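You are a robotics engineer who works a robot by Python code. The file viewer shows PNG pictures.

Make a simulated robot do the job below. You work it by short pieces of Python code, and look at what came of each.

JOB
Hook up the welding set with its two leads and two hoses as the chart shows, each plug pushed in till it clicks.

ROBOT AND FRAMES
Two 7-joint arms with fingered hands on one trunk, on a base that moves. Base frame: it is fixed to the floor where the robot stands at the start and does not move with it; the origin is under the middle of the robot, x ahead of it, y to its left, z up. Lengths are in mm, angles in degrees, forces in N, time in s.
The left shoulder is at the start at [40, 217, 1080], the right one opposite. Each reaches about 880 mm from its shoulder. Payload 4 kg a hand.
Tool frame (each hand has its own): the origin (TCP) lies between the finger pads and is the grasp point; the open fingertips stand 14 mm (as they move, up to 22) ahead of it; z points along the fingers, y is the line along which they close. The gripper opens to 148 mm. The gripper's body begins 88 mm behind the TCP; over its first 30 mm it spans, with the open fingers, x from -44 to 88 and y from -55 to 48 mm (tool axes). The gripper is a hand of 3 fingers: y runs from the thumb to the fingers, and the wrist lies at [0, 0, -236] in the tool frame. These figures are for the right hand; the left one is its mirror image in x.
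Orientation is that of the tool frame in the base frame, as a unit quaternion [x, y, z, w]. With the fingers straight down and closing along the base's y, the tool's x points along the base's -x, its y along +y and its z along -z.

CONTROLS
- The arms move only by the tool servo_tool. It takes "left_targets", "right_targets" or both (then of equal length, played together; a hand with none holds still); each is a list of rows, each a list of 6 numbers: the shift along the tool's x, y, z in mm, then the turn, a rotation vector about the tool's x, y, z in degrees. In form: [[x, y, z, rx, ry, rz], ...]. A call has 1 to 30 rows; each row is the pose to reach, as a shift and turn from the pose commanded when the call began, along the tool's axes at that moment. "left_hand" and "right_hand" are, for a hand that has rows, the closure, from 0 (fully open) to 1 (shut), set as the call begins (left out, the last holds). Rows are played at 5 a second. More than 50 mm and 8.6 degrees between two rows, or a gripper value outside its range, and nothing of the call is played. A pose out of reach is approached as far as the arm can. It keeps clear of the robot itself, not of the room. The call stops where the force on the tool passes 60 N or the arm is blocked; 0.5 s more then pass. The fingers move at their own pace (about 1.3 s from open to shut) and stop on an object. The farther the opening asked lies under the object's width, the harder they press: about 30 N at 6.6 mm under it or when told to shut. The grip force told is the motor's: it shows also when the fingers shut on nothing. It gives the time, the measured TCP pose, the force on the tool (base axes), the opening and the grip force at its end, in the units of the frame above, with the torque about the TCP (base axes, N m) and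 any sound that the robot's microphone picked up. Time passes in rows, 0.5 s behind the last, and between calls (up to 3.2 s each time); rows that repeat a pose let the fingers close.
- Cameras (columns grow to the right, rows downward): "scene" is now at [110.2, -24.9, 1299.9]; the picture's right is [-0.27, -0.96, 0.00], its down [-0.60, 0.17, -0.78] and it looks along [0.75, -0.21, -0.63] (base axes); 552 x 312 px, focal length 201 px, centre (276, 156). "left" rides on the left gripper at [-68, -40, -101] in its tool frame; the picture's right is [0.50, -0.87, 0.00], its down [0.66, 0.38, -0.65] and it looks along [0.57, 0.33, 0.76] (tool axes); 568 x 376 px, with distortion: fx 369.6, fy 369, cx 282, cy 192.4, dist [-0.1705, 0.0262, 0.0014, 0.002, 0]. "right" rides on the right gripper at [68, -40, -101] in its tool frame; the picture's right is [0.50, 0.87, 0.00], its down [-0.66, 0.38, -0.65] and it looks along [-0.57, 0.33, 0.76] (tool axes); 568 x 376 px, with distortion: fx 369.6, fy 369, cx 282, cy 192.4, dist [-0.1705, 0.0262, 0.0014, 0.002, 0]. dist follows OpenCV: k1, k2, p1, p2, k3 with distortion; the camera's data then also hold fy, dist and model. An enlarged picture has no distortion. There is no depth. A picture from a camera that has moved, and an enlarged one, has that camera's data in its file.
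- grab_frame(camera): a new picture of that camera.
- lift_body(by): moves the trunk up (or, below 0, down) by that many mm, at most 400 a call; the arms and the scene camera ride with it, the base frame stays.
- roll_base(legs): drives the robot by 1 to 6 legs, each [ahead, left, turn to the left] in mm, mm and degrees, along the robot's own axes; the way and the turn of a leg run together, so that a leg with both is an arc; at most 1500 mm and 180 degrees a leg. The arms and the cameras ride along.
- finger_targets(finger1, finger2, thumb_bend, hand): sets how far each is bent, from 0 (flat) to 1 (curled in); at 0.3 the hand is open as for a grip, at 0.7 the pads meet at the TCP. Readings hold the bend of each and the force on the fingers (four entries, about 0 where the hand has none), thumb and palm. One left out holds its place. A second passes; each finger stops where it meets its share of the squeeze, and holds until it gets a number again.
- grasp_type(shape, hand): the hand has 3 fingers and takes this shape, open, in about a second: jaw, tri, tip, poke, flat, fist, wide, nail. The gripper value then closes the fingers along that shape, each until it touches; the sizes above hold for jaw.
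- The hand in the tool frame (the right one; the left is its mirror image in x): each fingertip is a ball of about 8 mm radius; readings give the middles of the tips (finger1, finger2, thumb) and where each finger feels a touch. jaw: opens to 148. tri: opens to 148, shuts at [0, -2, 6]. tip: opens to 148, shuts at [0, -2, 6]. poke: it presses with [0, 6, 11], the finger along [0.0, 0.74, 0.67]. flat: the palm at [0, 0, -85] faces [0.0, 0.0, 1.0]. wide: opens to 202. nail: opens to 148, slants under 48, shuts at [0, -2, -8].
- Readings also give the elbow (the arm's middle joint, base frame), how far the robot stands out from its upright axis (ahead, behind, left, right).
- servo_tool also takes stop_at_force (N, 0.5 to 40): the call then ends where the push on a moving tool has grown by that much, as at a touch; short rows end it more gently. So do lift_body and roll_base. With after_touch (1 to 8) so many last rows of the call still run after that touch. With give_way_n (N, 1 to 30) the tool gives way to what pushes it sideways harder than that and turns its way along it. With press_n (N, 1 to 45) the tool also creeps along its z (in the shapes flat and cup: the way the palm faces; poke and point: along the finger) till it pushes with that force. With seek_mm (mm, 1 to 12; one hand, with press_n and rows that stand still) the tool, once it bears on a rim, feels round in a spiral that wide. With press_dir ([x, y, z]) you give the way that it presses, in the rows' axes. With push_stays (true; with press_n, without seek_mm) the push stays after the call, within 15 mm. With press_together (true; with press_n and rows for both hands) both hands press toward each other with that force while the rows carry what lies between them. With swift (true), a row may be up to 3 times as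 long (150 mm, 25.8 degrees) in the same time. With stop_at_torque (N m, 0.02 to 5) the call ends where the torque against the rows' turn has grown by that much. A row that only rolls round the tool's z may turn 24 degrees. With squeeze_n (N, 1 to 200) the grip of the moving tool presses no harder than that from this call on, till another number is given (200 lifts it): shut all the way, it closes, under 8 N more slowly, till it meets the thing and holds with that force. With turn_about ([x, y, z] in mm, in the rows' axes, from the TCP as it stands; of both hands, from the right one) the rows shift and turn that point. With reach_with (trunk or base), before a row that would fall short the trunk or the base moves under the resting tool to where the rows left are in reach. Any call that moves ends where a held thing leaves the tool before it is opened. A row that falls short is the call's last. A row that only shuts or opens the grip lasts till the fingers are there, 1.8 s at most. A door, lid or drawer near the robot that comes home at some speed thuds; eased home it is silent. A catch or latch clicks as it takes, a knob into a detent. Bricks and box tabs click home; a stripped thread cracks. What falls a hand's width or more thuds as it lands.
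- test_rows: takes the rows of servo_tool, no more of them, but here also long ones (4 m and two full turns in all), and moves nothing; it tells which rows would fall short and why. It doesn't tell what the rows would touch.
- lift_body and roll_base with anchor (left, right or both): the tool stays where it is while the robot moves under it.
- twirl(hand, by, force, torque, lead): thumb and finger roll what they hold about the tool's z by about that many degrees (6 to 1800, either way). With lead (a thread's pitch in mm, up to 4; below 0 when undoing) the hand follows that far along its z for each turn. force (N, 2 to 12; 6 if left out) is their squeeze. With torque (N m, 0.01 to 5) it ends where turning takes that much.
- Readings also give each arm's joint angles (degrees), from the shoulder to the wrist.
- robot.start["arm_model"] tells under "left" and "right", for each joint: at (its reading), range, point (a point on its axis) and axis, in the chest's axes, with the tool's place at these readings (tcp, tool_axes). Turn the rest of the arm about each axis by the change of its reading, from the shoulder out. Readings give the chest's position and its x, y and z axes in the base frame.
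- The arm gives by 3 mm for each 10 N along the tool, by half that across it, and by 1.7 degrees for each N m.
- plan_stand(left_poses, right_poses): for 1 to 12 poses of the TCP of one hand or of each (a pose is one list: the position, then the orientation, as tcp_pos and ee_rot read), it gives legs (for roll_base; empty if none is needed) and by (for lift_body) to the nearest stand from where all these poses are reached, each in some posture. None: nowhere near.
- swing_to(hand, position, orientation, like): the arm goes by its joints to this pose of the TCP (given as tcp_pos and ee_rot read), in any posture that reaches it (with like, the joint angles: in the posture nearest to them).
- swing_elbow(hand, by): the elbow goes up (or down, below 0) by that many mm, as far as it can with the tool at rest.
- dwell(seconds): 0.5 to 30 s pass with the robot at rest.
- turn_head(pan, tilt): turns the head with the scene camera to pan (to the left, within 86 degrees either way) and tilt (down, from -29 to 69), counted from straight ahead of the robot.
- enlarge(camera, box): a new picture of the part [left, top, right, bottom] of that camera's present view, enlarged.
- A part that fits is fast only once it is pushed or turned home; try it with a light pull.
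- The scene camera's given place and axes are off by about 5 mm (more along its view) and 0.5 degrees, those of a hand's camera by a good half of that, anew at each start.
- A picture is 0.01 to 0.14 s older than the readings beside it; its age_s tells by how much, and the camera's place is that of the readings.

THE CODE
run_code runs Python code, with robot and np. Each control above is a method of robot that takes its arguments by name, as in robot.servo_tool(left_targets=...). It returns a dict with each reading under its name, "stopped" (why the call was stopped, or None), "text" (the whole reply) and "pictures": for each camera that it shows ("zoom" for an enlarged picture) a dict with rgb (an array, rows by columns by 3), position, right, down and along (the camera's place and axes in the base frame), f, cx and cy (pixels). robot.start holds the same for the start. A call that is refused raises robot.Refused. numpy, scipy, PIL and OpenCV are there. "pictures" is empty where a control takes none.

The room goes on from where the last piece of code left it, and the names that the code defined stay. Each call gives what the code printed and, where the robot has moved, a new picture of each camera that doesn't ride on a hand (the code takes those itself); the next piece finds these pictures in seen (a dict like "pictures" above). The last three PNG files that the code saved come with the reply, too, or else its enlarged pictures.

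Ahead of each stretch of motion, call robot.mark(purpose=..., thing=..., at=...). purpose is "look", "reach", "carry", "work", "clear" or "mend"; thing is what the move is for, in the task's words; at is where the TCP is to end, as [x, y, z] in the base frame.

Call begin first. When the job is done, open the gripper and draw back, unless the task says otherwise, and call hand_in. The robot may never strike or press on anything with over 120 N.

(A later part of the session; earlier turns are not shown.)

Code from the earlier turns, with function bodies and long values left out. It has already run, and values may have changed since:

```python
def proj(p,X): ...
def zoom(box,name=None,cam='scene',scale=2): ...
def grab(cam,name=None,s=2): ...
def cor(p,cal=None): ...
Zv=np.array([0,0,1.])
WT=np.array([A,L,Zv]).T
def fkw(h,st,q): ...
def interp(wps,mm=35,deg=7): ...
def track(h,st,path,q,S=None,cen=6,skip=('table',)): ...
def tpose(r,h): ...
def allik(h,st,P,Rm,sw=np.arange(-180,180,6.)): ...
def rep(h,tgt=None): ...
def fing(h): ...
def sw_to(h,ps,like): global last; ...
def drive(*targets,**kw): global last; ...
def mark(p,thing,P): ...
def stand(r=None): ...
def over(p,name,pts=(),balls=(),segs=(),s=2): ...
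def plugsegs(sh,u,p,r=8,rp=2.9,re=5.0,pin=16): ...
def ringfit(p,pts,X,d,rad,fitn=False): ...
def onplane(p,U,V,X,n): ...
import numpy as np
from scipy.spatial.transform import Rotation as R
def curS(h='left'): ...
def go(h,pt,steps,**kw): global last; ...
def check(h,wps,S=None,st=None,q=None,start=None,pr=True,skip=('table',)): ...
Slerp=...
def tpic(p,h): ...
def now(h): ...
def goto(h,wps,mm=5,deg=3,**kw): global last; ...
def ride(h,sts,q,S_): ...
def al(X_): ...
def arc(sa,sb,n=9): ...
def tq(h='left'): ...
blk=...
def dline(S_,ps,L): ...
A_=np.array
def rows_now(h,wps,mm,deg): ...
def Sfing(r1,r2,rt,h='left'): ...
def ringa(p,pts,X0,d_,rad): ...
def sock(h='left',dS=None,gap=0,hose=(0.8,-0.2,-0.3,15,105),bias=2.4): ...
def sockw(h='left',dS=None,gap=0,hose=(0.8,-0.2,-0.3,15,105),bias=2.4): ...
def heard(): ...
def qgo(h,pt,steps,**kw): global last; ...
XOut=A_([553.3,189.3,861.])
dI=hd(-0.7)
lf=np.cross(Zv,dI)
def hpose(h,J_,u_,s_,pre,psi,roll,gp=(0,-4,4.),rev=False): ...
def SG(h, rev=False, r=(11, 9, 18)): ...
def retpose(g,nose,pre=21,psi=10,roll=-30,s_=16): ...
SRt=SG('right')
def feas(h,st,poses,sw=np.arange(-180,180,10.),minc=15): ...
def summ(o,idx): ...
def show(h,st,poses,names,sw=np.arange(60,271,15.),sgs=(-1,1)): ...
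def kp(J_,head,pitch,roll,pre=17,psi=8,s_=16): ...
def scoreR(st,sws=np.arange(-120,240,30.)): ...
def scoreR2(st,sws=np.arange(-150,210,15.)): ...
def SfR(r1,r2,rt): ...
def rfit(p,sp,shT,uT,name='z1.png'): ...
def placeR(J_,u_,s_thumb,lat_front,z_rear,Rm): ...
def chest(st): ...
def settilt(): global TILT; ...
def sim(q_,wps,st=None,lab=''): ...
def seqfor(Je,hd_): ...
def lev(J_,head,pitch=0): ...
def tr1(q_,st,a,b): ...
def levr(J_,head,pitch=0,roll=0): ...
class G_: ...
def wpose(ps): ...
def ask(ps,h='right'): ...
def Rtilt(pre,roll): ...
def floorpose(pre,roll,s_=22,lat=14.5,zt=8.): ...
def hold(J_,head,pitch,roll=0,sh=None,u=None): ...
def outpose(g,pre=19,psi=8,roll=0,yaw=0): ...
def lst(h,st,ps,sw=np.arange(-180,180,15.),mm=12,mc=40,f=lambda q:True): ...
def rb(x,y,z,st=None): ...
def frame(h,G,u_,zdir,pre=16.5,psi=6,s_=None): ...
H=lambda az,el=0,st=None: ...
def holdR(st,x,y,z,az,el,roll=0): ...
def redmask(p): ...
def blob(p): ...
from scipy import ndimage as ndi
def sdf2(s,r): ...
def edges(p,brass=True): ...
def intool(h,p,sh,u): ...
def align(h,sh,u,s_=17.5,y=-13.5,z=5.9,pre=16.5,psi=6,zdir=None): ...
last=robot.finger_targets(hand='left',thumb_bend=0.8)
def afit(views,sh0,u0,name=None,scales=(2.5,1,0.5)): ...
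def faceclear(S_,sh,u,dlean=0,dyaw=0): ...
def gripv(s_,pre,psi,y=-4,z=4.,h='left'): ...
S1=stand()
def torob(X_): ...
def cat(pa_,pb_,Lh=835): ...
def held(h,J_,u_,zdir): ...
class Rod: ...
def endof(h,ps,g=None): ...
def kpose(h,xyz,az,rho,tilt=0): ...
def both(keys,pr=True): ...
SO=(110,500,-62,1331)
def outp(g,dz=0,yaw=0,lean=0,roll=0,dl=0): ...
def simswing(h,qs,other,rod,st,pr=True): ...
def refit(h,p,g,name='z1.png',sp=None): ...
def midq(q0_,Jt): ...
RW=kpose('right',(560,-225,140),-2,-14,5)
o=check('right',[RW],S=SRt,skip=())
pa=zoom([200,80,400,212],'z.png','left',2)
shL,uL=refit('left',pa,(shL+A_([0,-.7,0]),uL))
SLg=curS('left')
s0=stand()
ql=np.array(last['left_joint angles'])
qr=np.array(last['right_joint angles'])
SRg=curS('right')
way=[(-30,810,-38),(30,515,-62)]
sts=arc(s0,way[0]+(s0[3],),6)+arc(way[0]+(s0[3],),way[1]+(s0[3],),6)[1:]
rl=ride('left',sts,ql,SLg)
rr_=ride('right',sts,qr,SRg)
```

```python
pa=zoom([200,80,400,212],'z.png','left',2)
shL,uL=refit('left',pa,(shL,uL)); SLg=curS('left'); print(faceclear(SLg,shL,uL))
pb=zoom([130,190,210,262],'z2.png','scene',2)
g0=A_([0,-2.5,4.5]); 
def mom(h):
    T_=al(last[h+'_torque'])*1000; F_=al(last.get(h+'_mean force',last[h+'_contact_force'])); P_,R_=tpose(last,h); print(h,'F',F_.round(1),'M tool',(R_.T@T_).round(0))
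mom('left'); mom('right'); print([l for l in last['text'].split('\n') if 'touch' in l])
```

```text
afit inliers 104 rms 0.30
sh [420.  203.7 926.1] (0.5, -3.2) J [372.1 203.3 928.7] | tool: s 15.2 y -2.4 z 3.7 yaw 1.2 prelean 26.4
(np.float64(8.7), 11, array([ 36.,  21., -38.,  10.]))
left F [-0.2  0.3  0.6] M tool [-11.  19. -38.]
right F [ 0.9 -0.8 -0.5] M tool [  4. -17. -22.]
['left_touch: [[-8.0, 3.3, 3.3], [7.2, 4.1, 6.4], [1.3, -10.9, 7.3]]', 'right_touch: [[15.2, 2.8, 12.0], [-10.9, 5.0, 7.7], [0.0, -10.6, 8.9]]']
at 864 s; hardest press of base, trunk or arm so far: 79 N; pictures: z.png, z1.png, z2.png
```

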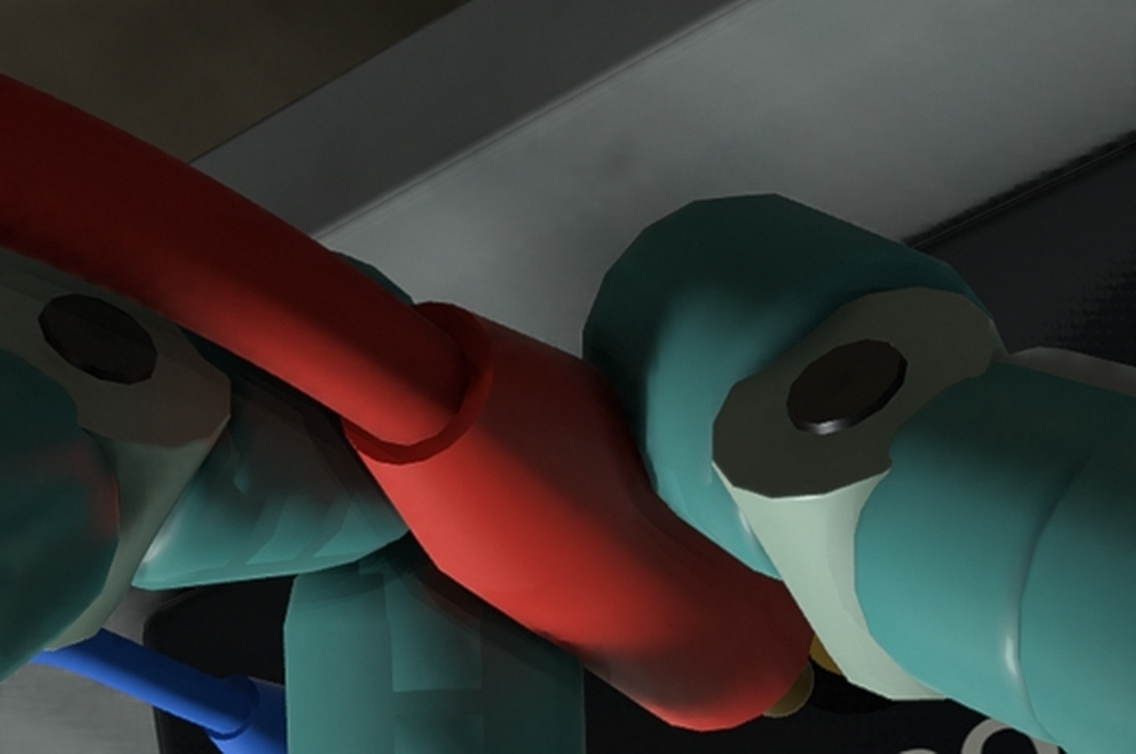

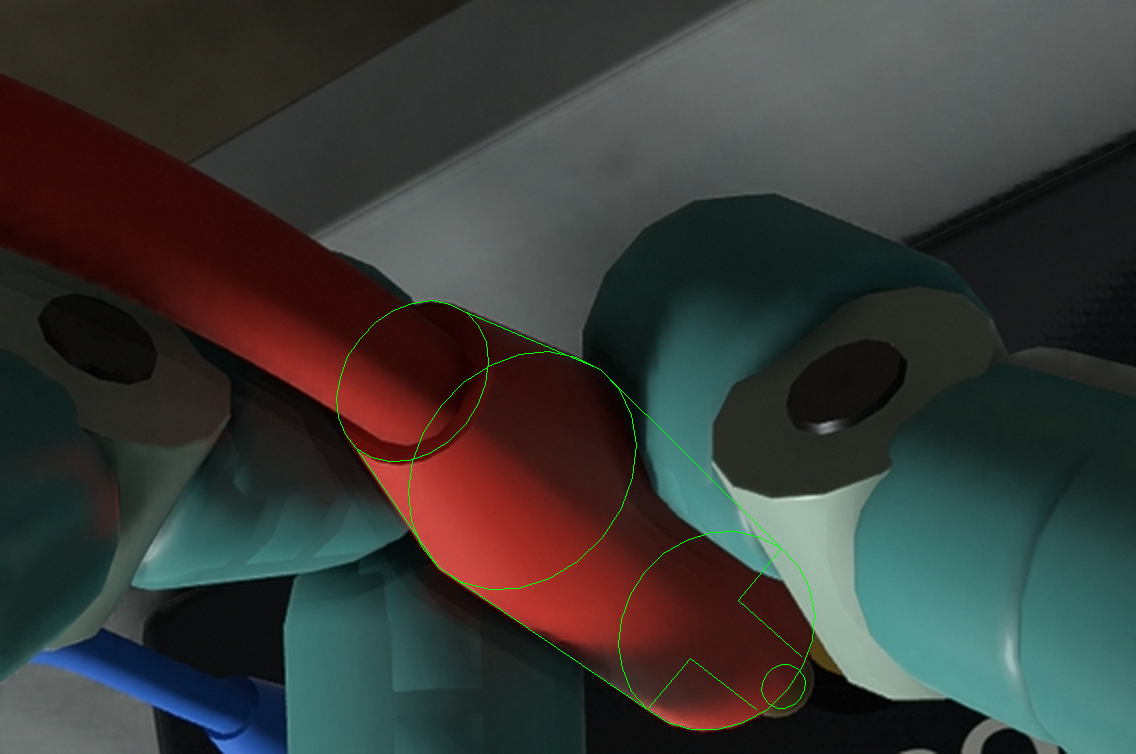

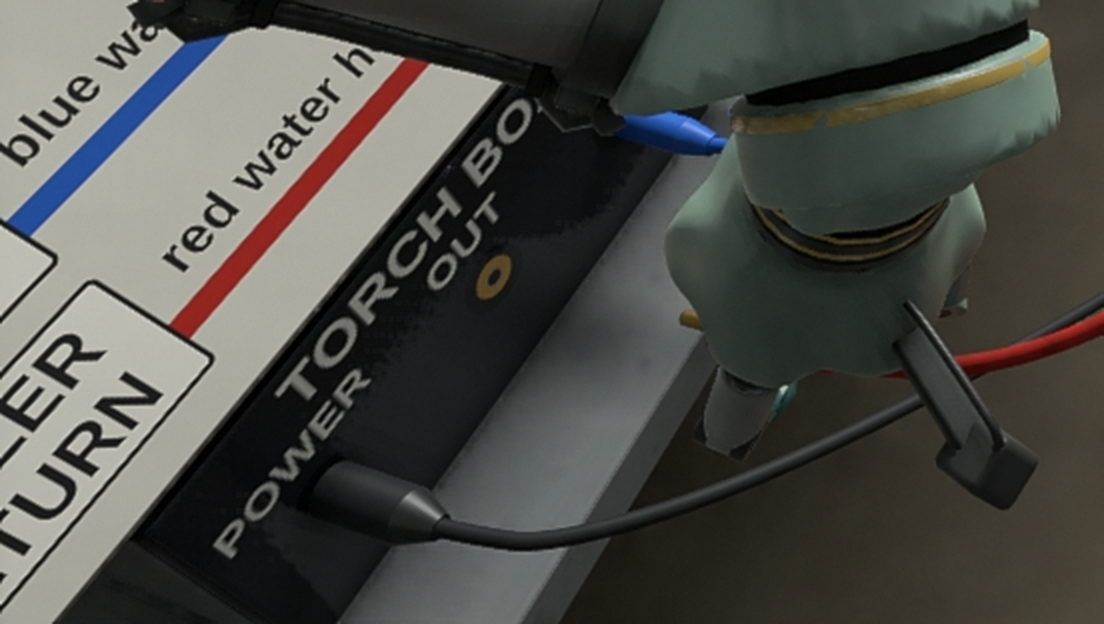

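```python
settilt(); S1=stand(); S2=S1; ql=np.array(last['left_joint angles'])
print(onplane(pb,493,276,XOut,dI).round(1), XOut)
for st in (S1,(S1[0]+40,S1[1]-10,S1[2],S1[3]),(S1[0]+70,S1[1]-12,S1[2],S1[3])):
    o=track('left',st,interp([fkw('left',st,ql),outp(45,8),outp(0)],12,4),ql,S=SLg,skip=('torch',),cen=0); print(np.round(st),o['q'][-1].round(0),o['marg'],o['err'],o['arm'][:2],o['hand'][:2])
print(dline(SLg,outp(20),blk),dline(SLg,outp(45,8),blk))
print(robot.test_rows(left_targets=rows_now('left',[outp(45,8),outp(0)],20,5))['text'])
```

```text
[553.3 192.7 862.8] [553.3 189.3 861. ]
[  36.  513.  -62. 1332.] [  83.   25. -132.   91. -142.   78. -149.] 15 0.2 (121.0, 'board') (16.3, 'chartbase')
[  76.  503.  -62. 1332.] [  83.   23. -132.   96. -145.   82. -143.] 15 0.2 (99.8, 'board') (16.3, 'chartbase')
[ 106.  501.  -62. 1332.] [  83.   20. -132.   99. -146.   85. -140.] 15 0.2 (86.2, 'board') (16.3, 'chartbase')
(np.float64(47.4), 17) (np.float64(44.4), 16)
every row is in reach
left fingertips at the last pose, as now bent (base frame): [[544.0, 7.0, 855.0], [558.0, -1.0, 862.0], [561.0, 23.0, 857.0]]
at 864 s; hardest press of base, trunk or arm so far: 79 N; pictures: scene
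```

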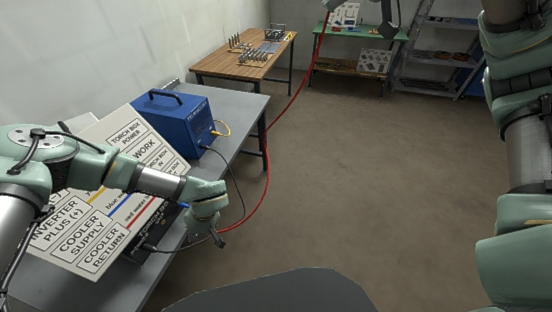

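```python
def rowsN(h,wps,ns):
    P0,R0=now(h); pts=[(P0,R0)]+list(wps); rows=[]
    for (Pa,Ra),(Pb,Rb),n in zip(pts[:-1],pts[1:],ns):
        s_=Slerp([0,1],R.from_matrix([Ra,Rb]))
        for k in range(1,n+1):
            Pk=Pa+(Pb-Pa)*k/n; Rk=s_(k/n).as_matrix(); rows.append([*map(float,R0.T@(Pk-P0)),*map(float,np.degrees(R.from_matrix(R0.T@Rk).as_rotvec()))])
    return rows
def goto2(wl,wr,ns,hold=0,**kw):
    global last
    a,b=rowsN('left',wl,ns),rowsN('right',wr,ns); last=robot.servo_tool(left_targets=a+[a[-1]]*hold,right_targets=b+[b[-1]]*hold,**kw); rep('left'); fing('left'); fing('right')
PL,RL=now('left'); PR,RR=now('right')
wl=[outp(55,12),outp(28,0)]; wr=[(PR+wl[0][0]-PL-25*Zv,RR),(PR+wl[1][0]-PL-40*Zv,RR)]
o1=check('left',wl,S=SLg,skip=()); o2=check('right',wr,S=SRg,skip=())
if o1['ok'] and o2['ok']: goto2(wl,wr,[9,5],hold=2)
pa=zoom([240,110,420,229],'z.png','left',2); pb=zoom([146,208,194,235],'z2.png','scene',2); mom('left')
```

```text
check {'err': 0.0, 'arm': (132.0, 'board', 17, 8), 'hand': (38.9, 'torch', 11, 8), 'marg': 16} [  83.   23. -131.   93. -144.   81. -146.] sw 123
check {'err': 0.3, 'arm': (614.8, 'board', 12, 10), 'hand': (500.0, 'board', 2, 10), 'marg': 24} [  85.   32.  -54.  118.   74. -120.   25.] sw 63
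left stop None t 868.5 P [490.9 190.  862.6] F [ 0.  -0.7 -0.3] T [ 0. -0.  0.] q [  83.   23. -132.   95. -144.   80. -144.] sw 124 elbow [ 514.  346. 1277.] 
  >> left_mean force: [-0.06, -0.28, -0.59]
  >> left_touch: [[-8.4, 3.1, 3.4], [7.0, 4.4, 6.5], [1.2, -11.0, 7.1]]
  >> right_mean force: [-0.15, -0.23, -0.6]
  >> right_touch: [[14.7, 3.0, 12.5], [-11.6, 4.7, 7.6], [-0.2, -11.4, 9.2]]
  >> left joints allow a turn about the tool's z of: [40.0, -340.0]
  >> right joints allow a turn about the tool's z of: [210.0, -210.0]
  >> hardest press of base, trunk or arm so far: 79 N
  >> stops so far: 2
left tips [[-11.3, 7.0, 5.1], [7.2, 8.3, 4.5], [0.4, -14.5, 8.0]] bend [0.68, 0.69, 0.68] ff [10.7, 12.5, 0.0, 0.0, 22.6, 0.0] w 9.5 gf 23.0
right tips [[14.3, 8.1, 6.5], [-11.1, 10.1, 6.5], [0.3, -14.9, 8.8]] bend [0.64, 0.66, 0.68] ff [7.5, 10.9, 0.1, 0.0, 19.1, 0.1] w 12.9 gf 18.7
left F [ 0.  -0.3 -0.6] M tool [35. 21. -5.]
at 869 s; hardest press of base, trunk or arm so far: 79 N; pictures: scene, z.png, z2.png
```

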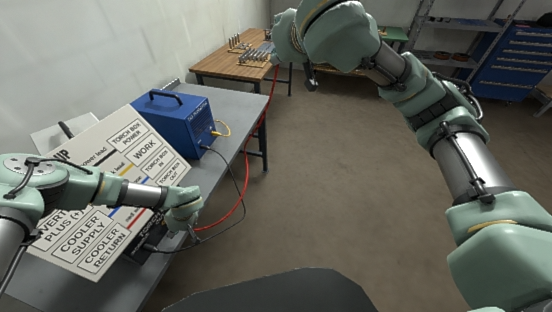

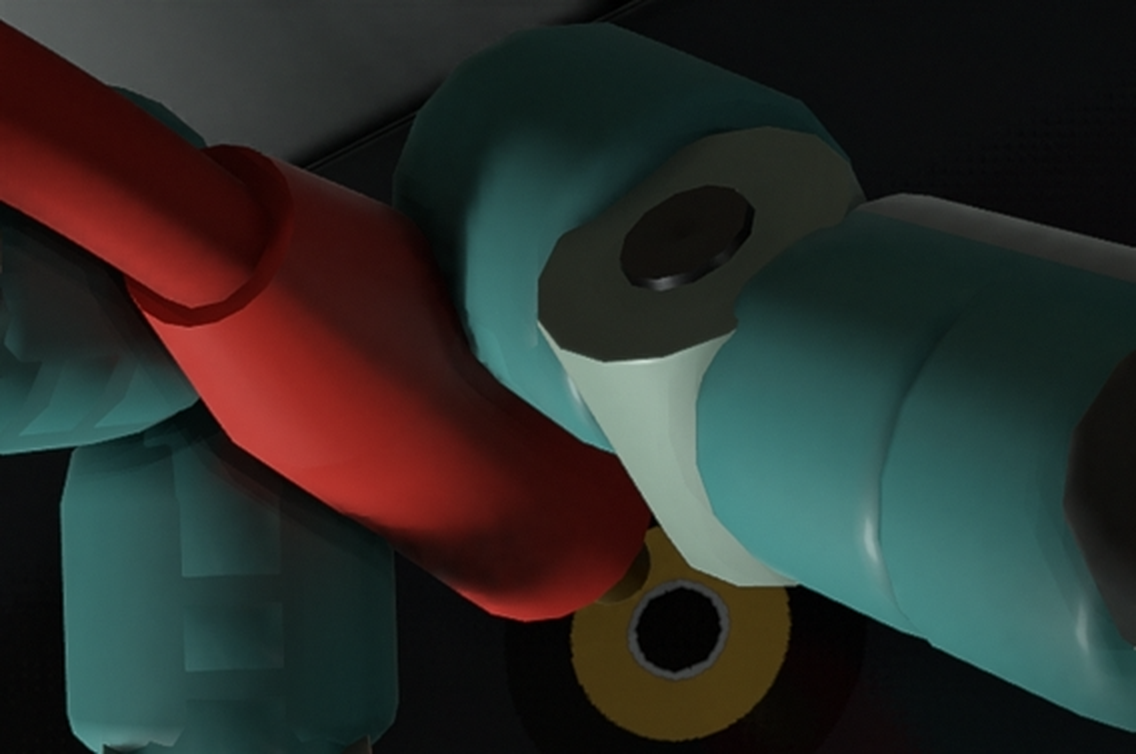

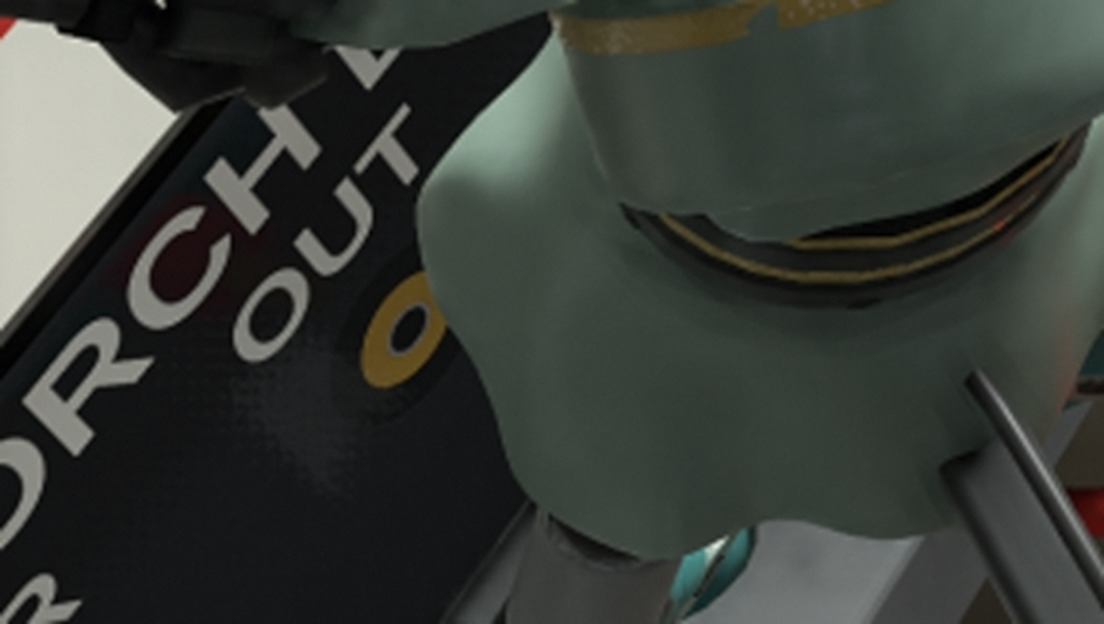

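```python
def brassedge(p,c0,r0):
    "sub-pixel points on the outer edge of the brass ring (display px)"
    im=ndi.gaussian_filter(p['rgb'].astype(float),(.5,.5,0)); Y=im[...,0]+im[...,1]-2*im[...,2]; out=[]
    for t in np.radians(np.arange(0,360,6)):
        rs=np.arange(0.78,1.22,0.004)*r0/2; xs,ys=c0[0]/2-.25+rs*np.cos(t),c0[1]/2-.25+rs*np.sin(t)
        if xs.min()<1 or ys.min()<1 or xs.max()>Y.shape[1]-2 or ys.max()>Y.shape[0]-2: continue
        pr=np.stack([ndi.map_coordinates(im[...,k],[ys,xs],order=1) for k in range(3)],1); a,b=pr[:8].mean(0),pr[-8:].mean(0)
        if not(a[0]>1.1*a[1] and a[1]>1.5*a[2] and a[0]<1.7*a[1] and b.max()<0.55*a[0] and b[0]<1.6*b[2]+6): continue
        w=np.clip((pr-b)@(a-b)/((a-b)@(a-b)),0,1); r_=rs[0]+(rs[1]-rs[0])*w.sum(); out.append((c0[0]+2*r_*np.cos(t),c0[1]+2*r_*np.sin(t)))
    return out
pts=brassedge(pa,(680,630),110); print(len(pts))
cO,_=ringfit(pa,pts,XOut,dI,9.15)
_edges=edges
def edges(p,brass=None): return _edges(p,BR if brass is None else brass)
BR=False
shL,uL=refit('left',pa,(shL,uL))
P0,R0=tpic(pa,'left'); tip=P0+R0@(shL+16*uL); print('tip',tip.round(1),'rel',(tip-cO)@dI,(tip-cO)@lf,(tip-cO)[2])
over(pa,'z1.png',pts=[cO,tip,tip+dI*((cO-tip)@dI)],segs=plugsegs(P0+R0@shL,R0@uL,pa,8.05,2.9,5.0,16))
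```

```text
25
ring [556.1 189.7 862.2] (359.3, 0.0) rms 0.04
afit inliers 103 rms 0.38
sh [524.2 190.6 862.1] (359.2, -0.7) J [476.2 191.2 862.6] | tool: s 15.7 y -2.8 z 3.1 yaw 1.0 prelean 26.9
tip [540.2 190.4 861.9] rel -15.876923380542172 0.46080399789439813 -0.2717476315823433
at 869 s; hardest press of base, trunk or arm so far: 79 N; pictures: z1.png
```

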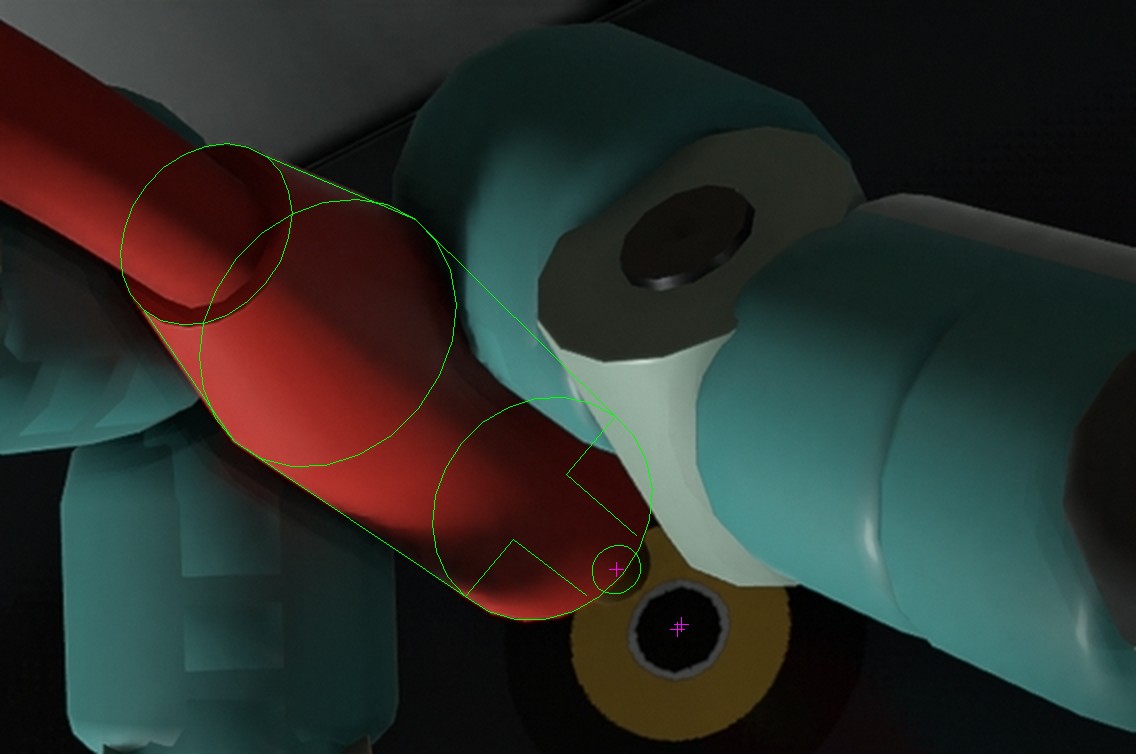

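```python
def wr(h):
    T_=al(last[h+'_torque'])*1000; F_=al(last.get(h+'_mean force',last[h+'_contact_force'])); return F_,T_
W0=(A_([0,-0.2,-0.3]),A_([10.,0,20]))
def sock(h,g,cS,dS,gap=0):
    "wrench from the socket, about its mouth: push, left, up, nose-up and yaw moment"
    F_,T_=wr(h); F_=F_-W0[0]; T_=T_-W0[1]; P_,R_=tpose(last,h); m_=R_@(g[0]+gap*g[1]-A_([0,0,2.4])); M_=T_-np.cross(m_,F_); l_=np.cross(Zv,dS)
    sh=P_+R_@g[0]-cS; return np.round([-F_@dS,F_@l_,F_[2],-M_@l_,M_[2]],1),np.round([sh@dS,sh@l_,sh[2]],1)
mark('work','red hose plug into TORCH BOX OUT',P0+dI*32)
ptip=shL+16*uL
steps=[(dI*a-lf*0.35+Zv*0.3,lf*-0.4) for a in (4,8,11,13.5,16,18.5,21,23,25)]
go('left',ptip,steps,stop_at_force=5); print(heard(),sock('left',(shL,uL),cO,dI,7))
pa=zoom([240,110,420,229],'z.png','left',2)
```

```text
left stop stopped in row 9 (left hand): the force on the tool changed by as much as was asked; the commanded pose now lies on the row's line, as far along as the tool got t 871.3 P [513.4 188.5 863. ] F [-2.5  0.1 -0.4] T [0.  0.  0.1] q [  84.   25. -132.   93. -144.   79. -147.] sw 124 elbow [ 524.  353. 1274.] 
  >> left_touch: [[-7.9, 1.8, 2.8], [5.9, 4.6, 4.6], [1.0, -12.4, 7.5]]
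  >> right_touch: [[15.1, 2.6, 12.5], [-11.0, 5.0, 8.6], [-0.2, -11.6, 9.5]]
  >> left joints allow a turn about the tool's z of: [30.0, -340.0]
  >> hardest press of base, trunk or arm so far: 79 N
  >> stops so far: 2
  >> stopped in row 9 (left hand): the force on the tool changed by as much as was asked; the commanded pose now lies on the row's line, as far along as the tool got
left tips [[-9.3, 5.9, 5.1], [5.8, 9.3, 4.5], [0.1, -15.4, 7.9]] bend [0.68, 0.69, 0.68] ff [11.0, 12.9, 0.0, 0.0, 23.4, 0.0] w 9.4 gf 23.9
[] (array([ 2.5,  0.3, -0.1, -0.2, 22.3]), array([-8.9,  1. , -2.2]))
at 871 s; hardest press of base, trunk or arm so far: 79 N; pictures: scene, z.png
```

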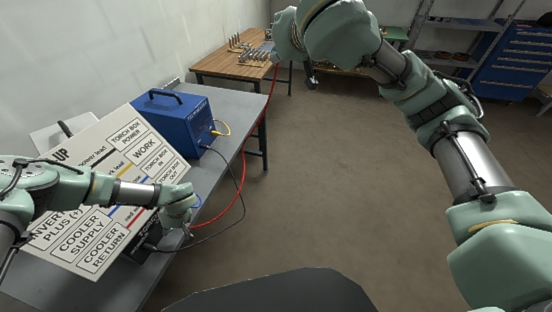

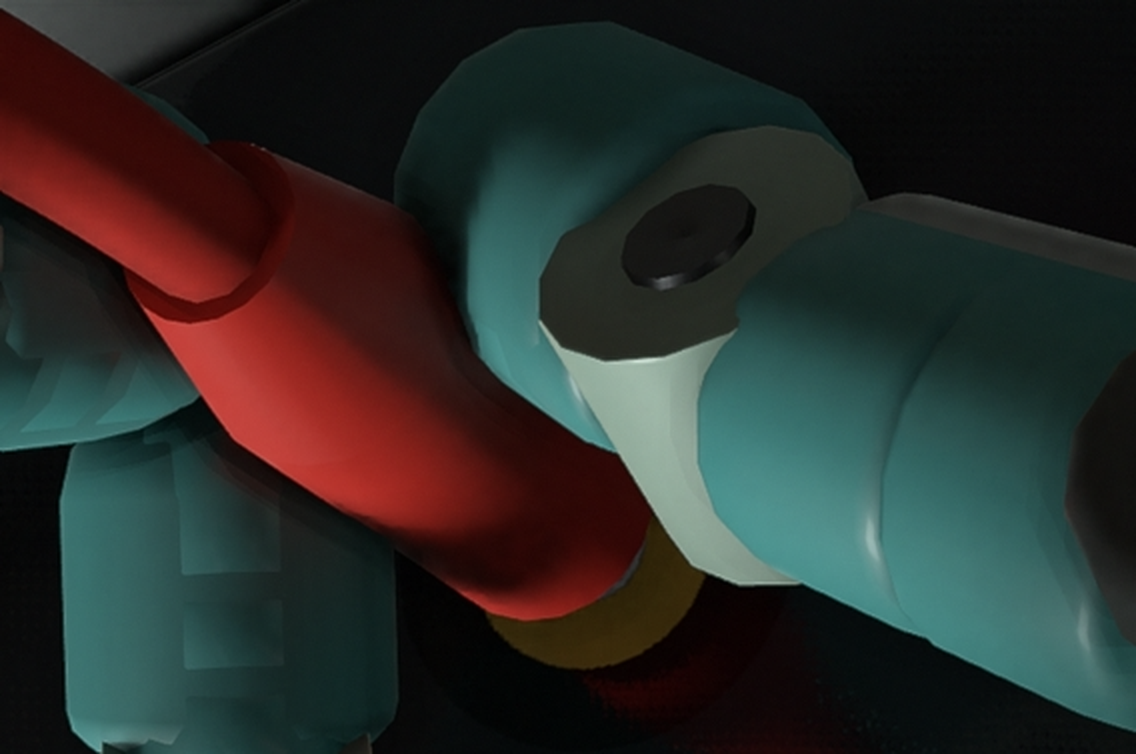

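```python
def gapfit(h,p,g,cS,dS,name='z1.png'):
    g=refit(h,p,g,None); P0,R0=tpic(p,h); q=cor(p); c2=(proj(q,WT@cS)+.5)*2-.5; r2=9.15*p['f']*2/np.linalg.norm(cS-WT.T@q['position'])
    pts=brassedge(p,c2,r2); print(len(pts),'ring pts',end=' ')
    c=ringfit(p,pts,cS,dS,9.15)[0] if len(pts)>8 else cS
    sh=P0+R0@g[0]; l_=np.cross(Zv,dS); print('shoulder rel. fitted ring',np.round([(sh-c)@dS,(sh-c)@l_,(sh-c)[2]],1),'rel. earlier ring',np.round([(sh-cS)@dS,(sh-cS)@l_,(sh-cS)[2]],1))
    over(p,name,pts=[cS],segs=plugsegs(sh,R0@g[1],p,8.05,2.9,5.0,16)+[[cS+9.15*(l_*np.cos(t)+Zv*np.sin(t)) for t in np.linspace(0,6.3,40)]]); return g
shL,uL=gapfit('left',pa,(shL,uL),cO,dI); SLg=curS('left'); print(faceclear(SLg,shL,uL))
```

```text
afit inliers 103 rms 0.42
sh [545.6 190.4 861.4] (359.2, 0.2) J [497.6 191.1 861.2] | tool: s 15.8 y -2.7 z 3.5 yaw 1.0 prelean 26.4
11 ring pts ring [558.9 189.5 860.2] (359.3, 0.0) rms 0.11
shoulder rel. fitted ring [-13.3   0.8   1.2] rel. earlier ring [-10.5   0.6  -0.7]
(np.float64(8.5), 11, array([ 36.,  21., -38.,  10.]))
at 871 s; hardest press of base, trunk or arm so far: 79 N; pictures: z1.png
```

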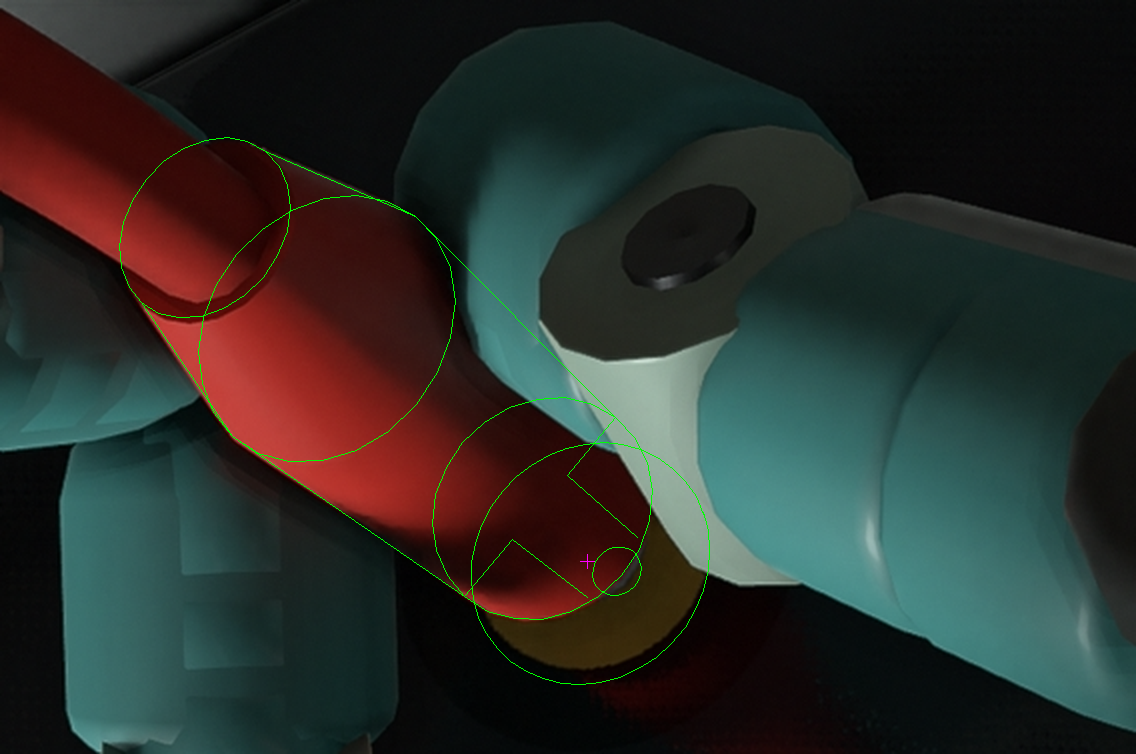

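```python
def push(h,g,cS,dS,n,da=3.,fmax=26,fprev=None,gap=5):
    global last
    l_=np.cross(Zv,dS); (f,lat,up,mp,my),pos=sock(h,g,cS,dS,gap)
    for i in range(n):
        ff=0.27*da/0.65*(1 if f>4 else 0.4)
        dz=np.clip(ff+0.3*up,-1,2.5); dl=np.clip(0.3*lat,-1,1); le=np.clip(mp/60,-1,1)*(abs(mp)>25); yw=np.clip(my/60,-1,1)*(abs(my)>25)
        st_=(dS*da+Zv*dz+l_*dl,-l_*le+Zv*yw); qgo(h,g[0]+gap*g[1],[st_]*3)
        (f,lat,up,mp,my),pos=sock(h,g,cS,dS,gap); hd_=heard()
        print('cmd dz %.1f dl %.1f lean %.1f yaw %.1f ->'%(dz,dl,le,yw),(f,lat,up,mp,my) and np.array([f,lat,up,mp,my]),pos,'ff',last[h+'_finger forces'][:2],last[h+'_finger forces'][4],hd_,last['stopped'])
        if hd_ or last['stopped'] or f>fmax: break
push('left',(shL,uL),cO,dI,3,da=2.5,fmax=9)
pa=zoom([240,110,420,229],'z.png','left',2); shL,uL=gapfit('left',pa,(shL,uL),cO,dI); fing('left')
```

```text
cmd dz 0.4 dl 0.1 lean -0.0 yaw 0.0 -> [  3.9   0.8  -0.5 -17.1  21.6] [-8.7  0.7 -1.8] ff [10.9, 12.5] 23.8 [] None
cmd dz 0.3 dl 0.2 lean -0.0 yaw 0.0 -> [  4.2   0.7  -0.3 -17.1  -6.7] [-5.8  0.8 -2.8] ff [10.9, 12.7] 23.8 [] None
cmd dz 0.9 dl 0.2 lean -0.0 yaw -0.0 -> [ 6.   0.8 -1.6  5.2 34.9] [-5.1  1.2 -0.2] ff [11.3, 12.8] 24.1 [] None
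afit inliers 101 rms 0.43
sh [552.4 189.6 861.7] (358.9, -1.4) J [504.4 190.6 862.9] | tool: s 15.9 y -2.7 z 3.8 yaw 0.8 prelean 27.7
4 ring pts shoulder rel. fitted ring [-3.7 -0.1 -0.4] rel. earlier ring [-3.7 -0.1 -0.4]
left tips [[-9.3, 5.9, 5.1], [5.8, 9.3, 4.5], [0.1, -15.4, 7.9]] bend [0.68, 0.69, 0.68] ff [11.3, 12.8, 0.1, 0.0, 24.1, 0.0] w 9.4 gf 24.0
at 873 s; hardest press of base, trunk or arm so far: 79 N; pictures: scene, z.png, z1.png
```

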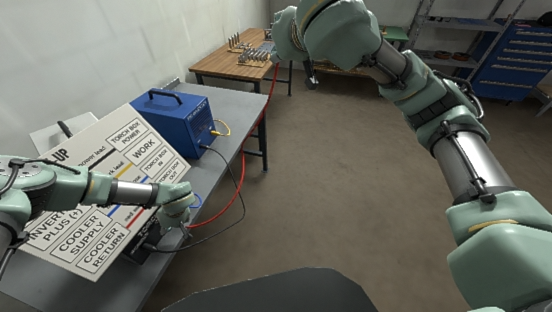

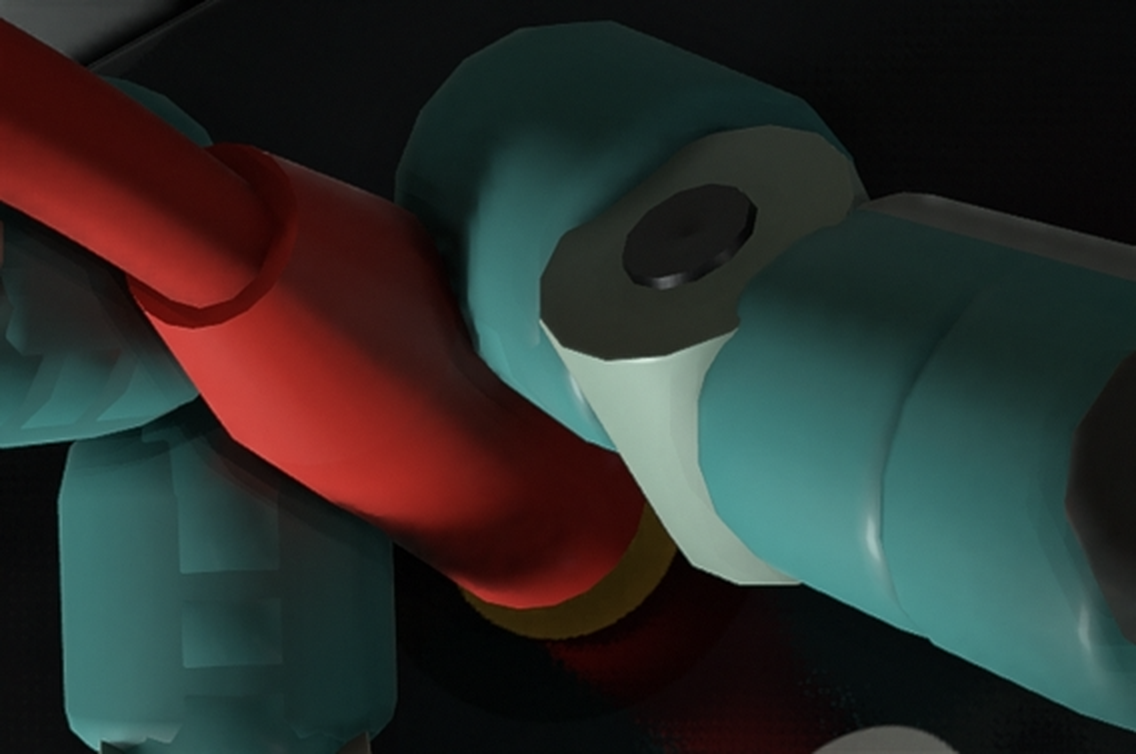

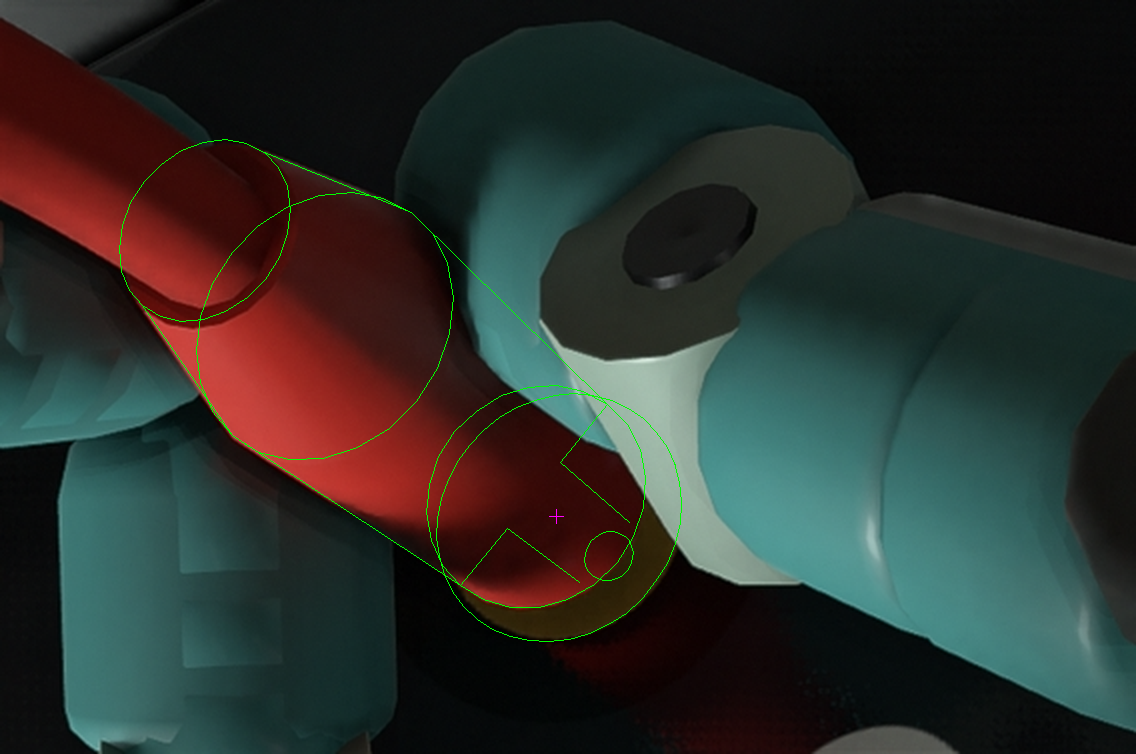

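```python
def push(h,g,cS,dS,n,da=3.,fmax=26,gap=3,kz=0.33):
    global last
    l_=np.cross(Zv,dS); (f,lat,up,mp,my),pos=sock(h,g,cS,dS,gap)
    for i in range(n):
        dz=np.clip(kz*da*(1 if f>4.5 else 0.3)+0.4*up,-1,2.5); dl=np.clip(0.3*lat,-1,1); le=np.clip(mp/70,-1,1)*(abs(mp)>30); yw=np.clip(my/70,-1,1)*(abs(my)>30)
        st_=(dS*da+Zv*dz+l_*dl,-l_*le+Zv*yw); qgo(h,g[0]+gap*g[1],[st_]*3)
        (f,lat,up,mp,my),pos=sock(h,g,cS,dS,gap); hd_=heard()
        print('cmd dz %.1f dl %.1f lean %.1f yaw %.1f ->'%(dz,dl,le,yw),np.array([f,lat,up,mp,my]),pos,'ff',last[h+'_finger forces'][:2],last[h+'_finger forces'][4],hd_,last['stopped'])
        if hd_ or last['stopped'] or f>fmax or abs(up)>5 or last[h+'_grip_force']<12: break
push('left',(shL,uL),cO,dI,3,da=3,fmax=16)
pa=zoom([240,110,420,229],'z.png','left',2); shL,uL=gapfit('left',pa,(shL,uL),cO,dI); fing('left'); print([l for l in last['text'].split('\n') if 'touch' in l])
```

```text
cmd dz 0.3 dl 0.2 lean 0.0 yaw 0.5 -> [10.3  0.6 -2.1 -7.8 17.7] [-4.5  2.1 -0.9] ff [11.5, 12.9] 24.7 [] None
cmd dz 0.1 dl 0.2 lean -0.0 yaw 0.0 -> [12.3  0.6 -2.7  9.  65.4] [-3.6  1.5 -1.1] ff [11.6, 13.3] 25.0 [] None
cmd dz -0.1 dl 0.2 lean 0.0 yaw 0.9 -> [17.1  1.9 -4.1 80.  16.1] [-2.2  2.1 -1.2] ff [11.4, 13.2] 25.5 [] None
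afit inliers 109 rms 0.38
sh [552.1 189.7 861.6] (358.2, -1.5) J [504.2 191.3 862.8] | tool: s 17.4 y -3.4 z 3.9 yaw -1.7 prelean 27.9
7 ring pts shoulder rel. fitted ring [-3.9 -0.  -0.6] rel. earlier ring [-3.9 -0.  -0.6]
left tips [[-10.6, 4.6, 5.0], [5.1, 8.6, 4.7], [0.1, -15.4, 7.9]] bend [0.68, 0.7, 0.68] ff [11.4, 13.2, 0.0, 0.1, 25.5, 0.1] w 9.5 gf 25.6
['left_touch: [[-8.8, 0.4, 3.3], [4.5, 3.5, 5.5], [1.3, -11.6, 7.1]]', 'right_touch: [[14.3, 2.9, 12.4], [-11.5, 4.7, 7.9], [-0.4, -10.6, 9.0]]']
at 876 s; hardest press of base, trunk or arm so far: 79 N; pictures: scene, z.png, z1.png
```

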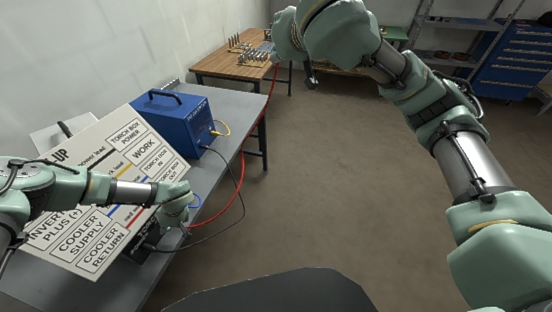

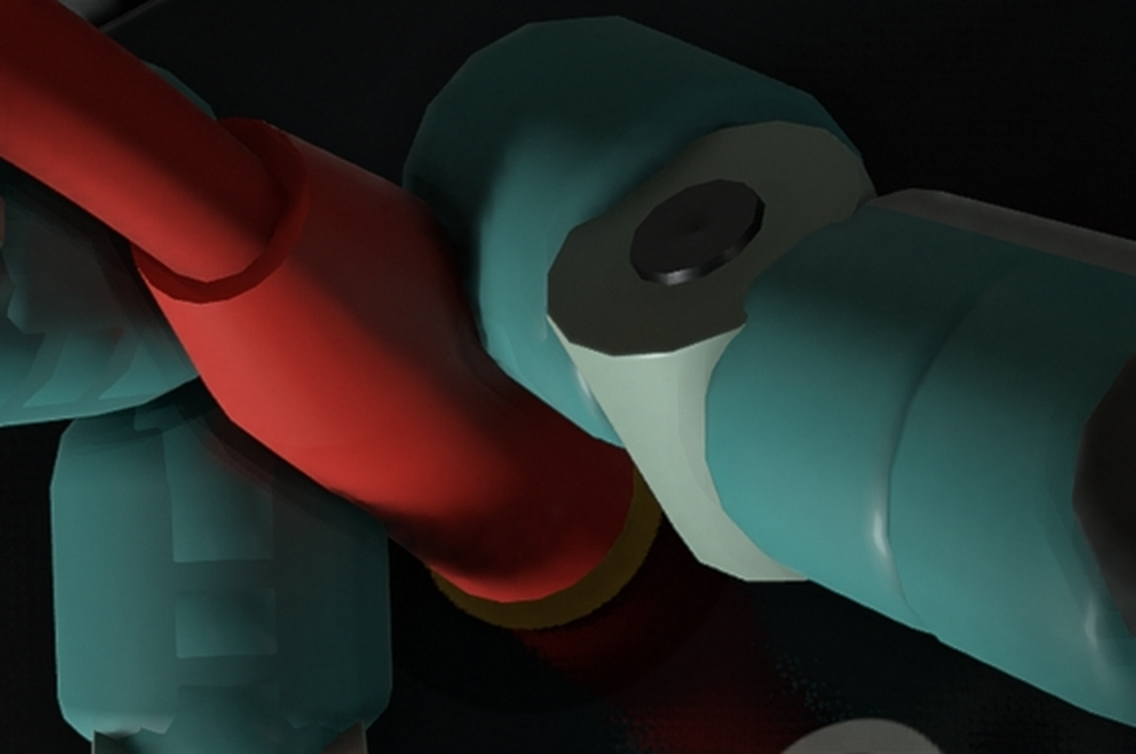

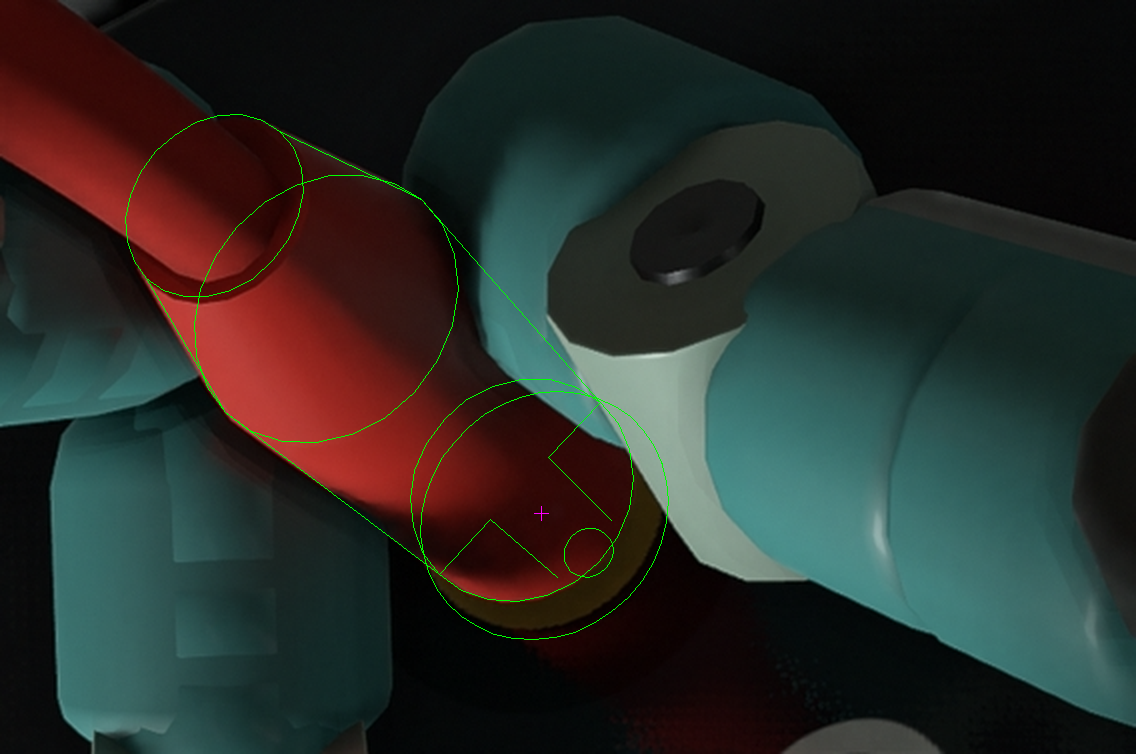

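```python
push('left',(shL,uL),cO,dI,3,da=2.2,fmax=24,kz=-0.25)
pa=zoom([240,110,420,229],'z.png','left',2); shL,uL=gapfit('left',pa,(shL,uL),cO,dI); fing('left'); print([l for l in last['text'].split('\n') if 'touch' in l])
```

```text
cmd dz -1.0 dl 0.6 lean 1.0 yaw 0.0 -> [15.2  1.1 -1.9 -5.5 21.9] [ 0.8  1.6 -2.4] ff [11.4, 13.9] 24.3 ['heard: snap'] None
afit inliers 85 rms 0.46
sh [557.8 189.2 861.5] (358.5, 1.0) J [509.9 190.5 860.7] | tool: s 17.2 y -3.4 z 3.6 yaw -1.3 prelean 26.2
0 ring pts shoulder rel. fitted ring [ 1.8 -0.4 -0.7] rel. earlier ring [ 1.8 -0.4 -0.7]
left tips [[-10.6, 4.6, 5.0], [5.1, 8.6, 4.7], [0.1, -15.4, 7.9]] bend [0.68, 0.7, 0.68] ff [11.4, 13.9, 0.0, 0.0, 24.3, 0.0] w 9.4 gf 24.9
['left_touch: [[-9.6, 1.2, 3.1], [4.8, 2.5, 5.2], [-0.3, -11.8, 7.0]]', 'right_touch: [[15.1, 2.5, 13.3], [-11.0, 5.3, 7.6], [-0.4, -10.8, 9.0]]']
at 876 s; hardest press of base, trunk or arm so far: 79 N; pictures: scene, z.png, z1.png
```

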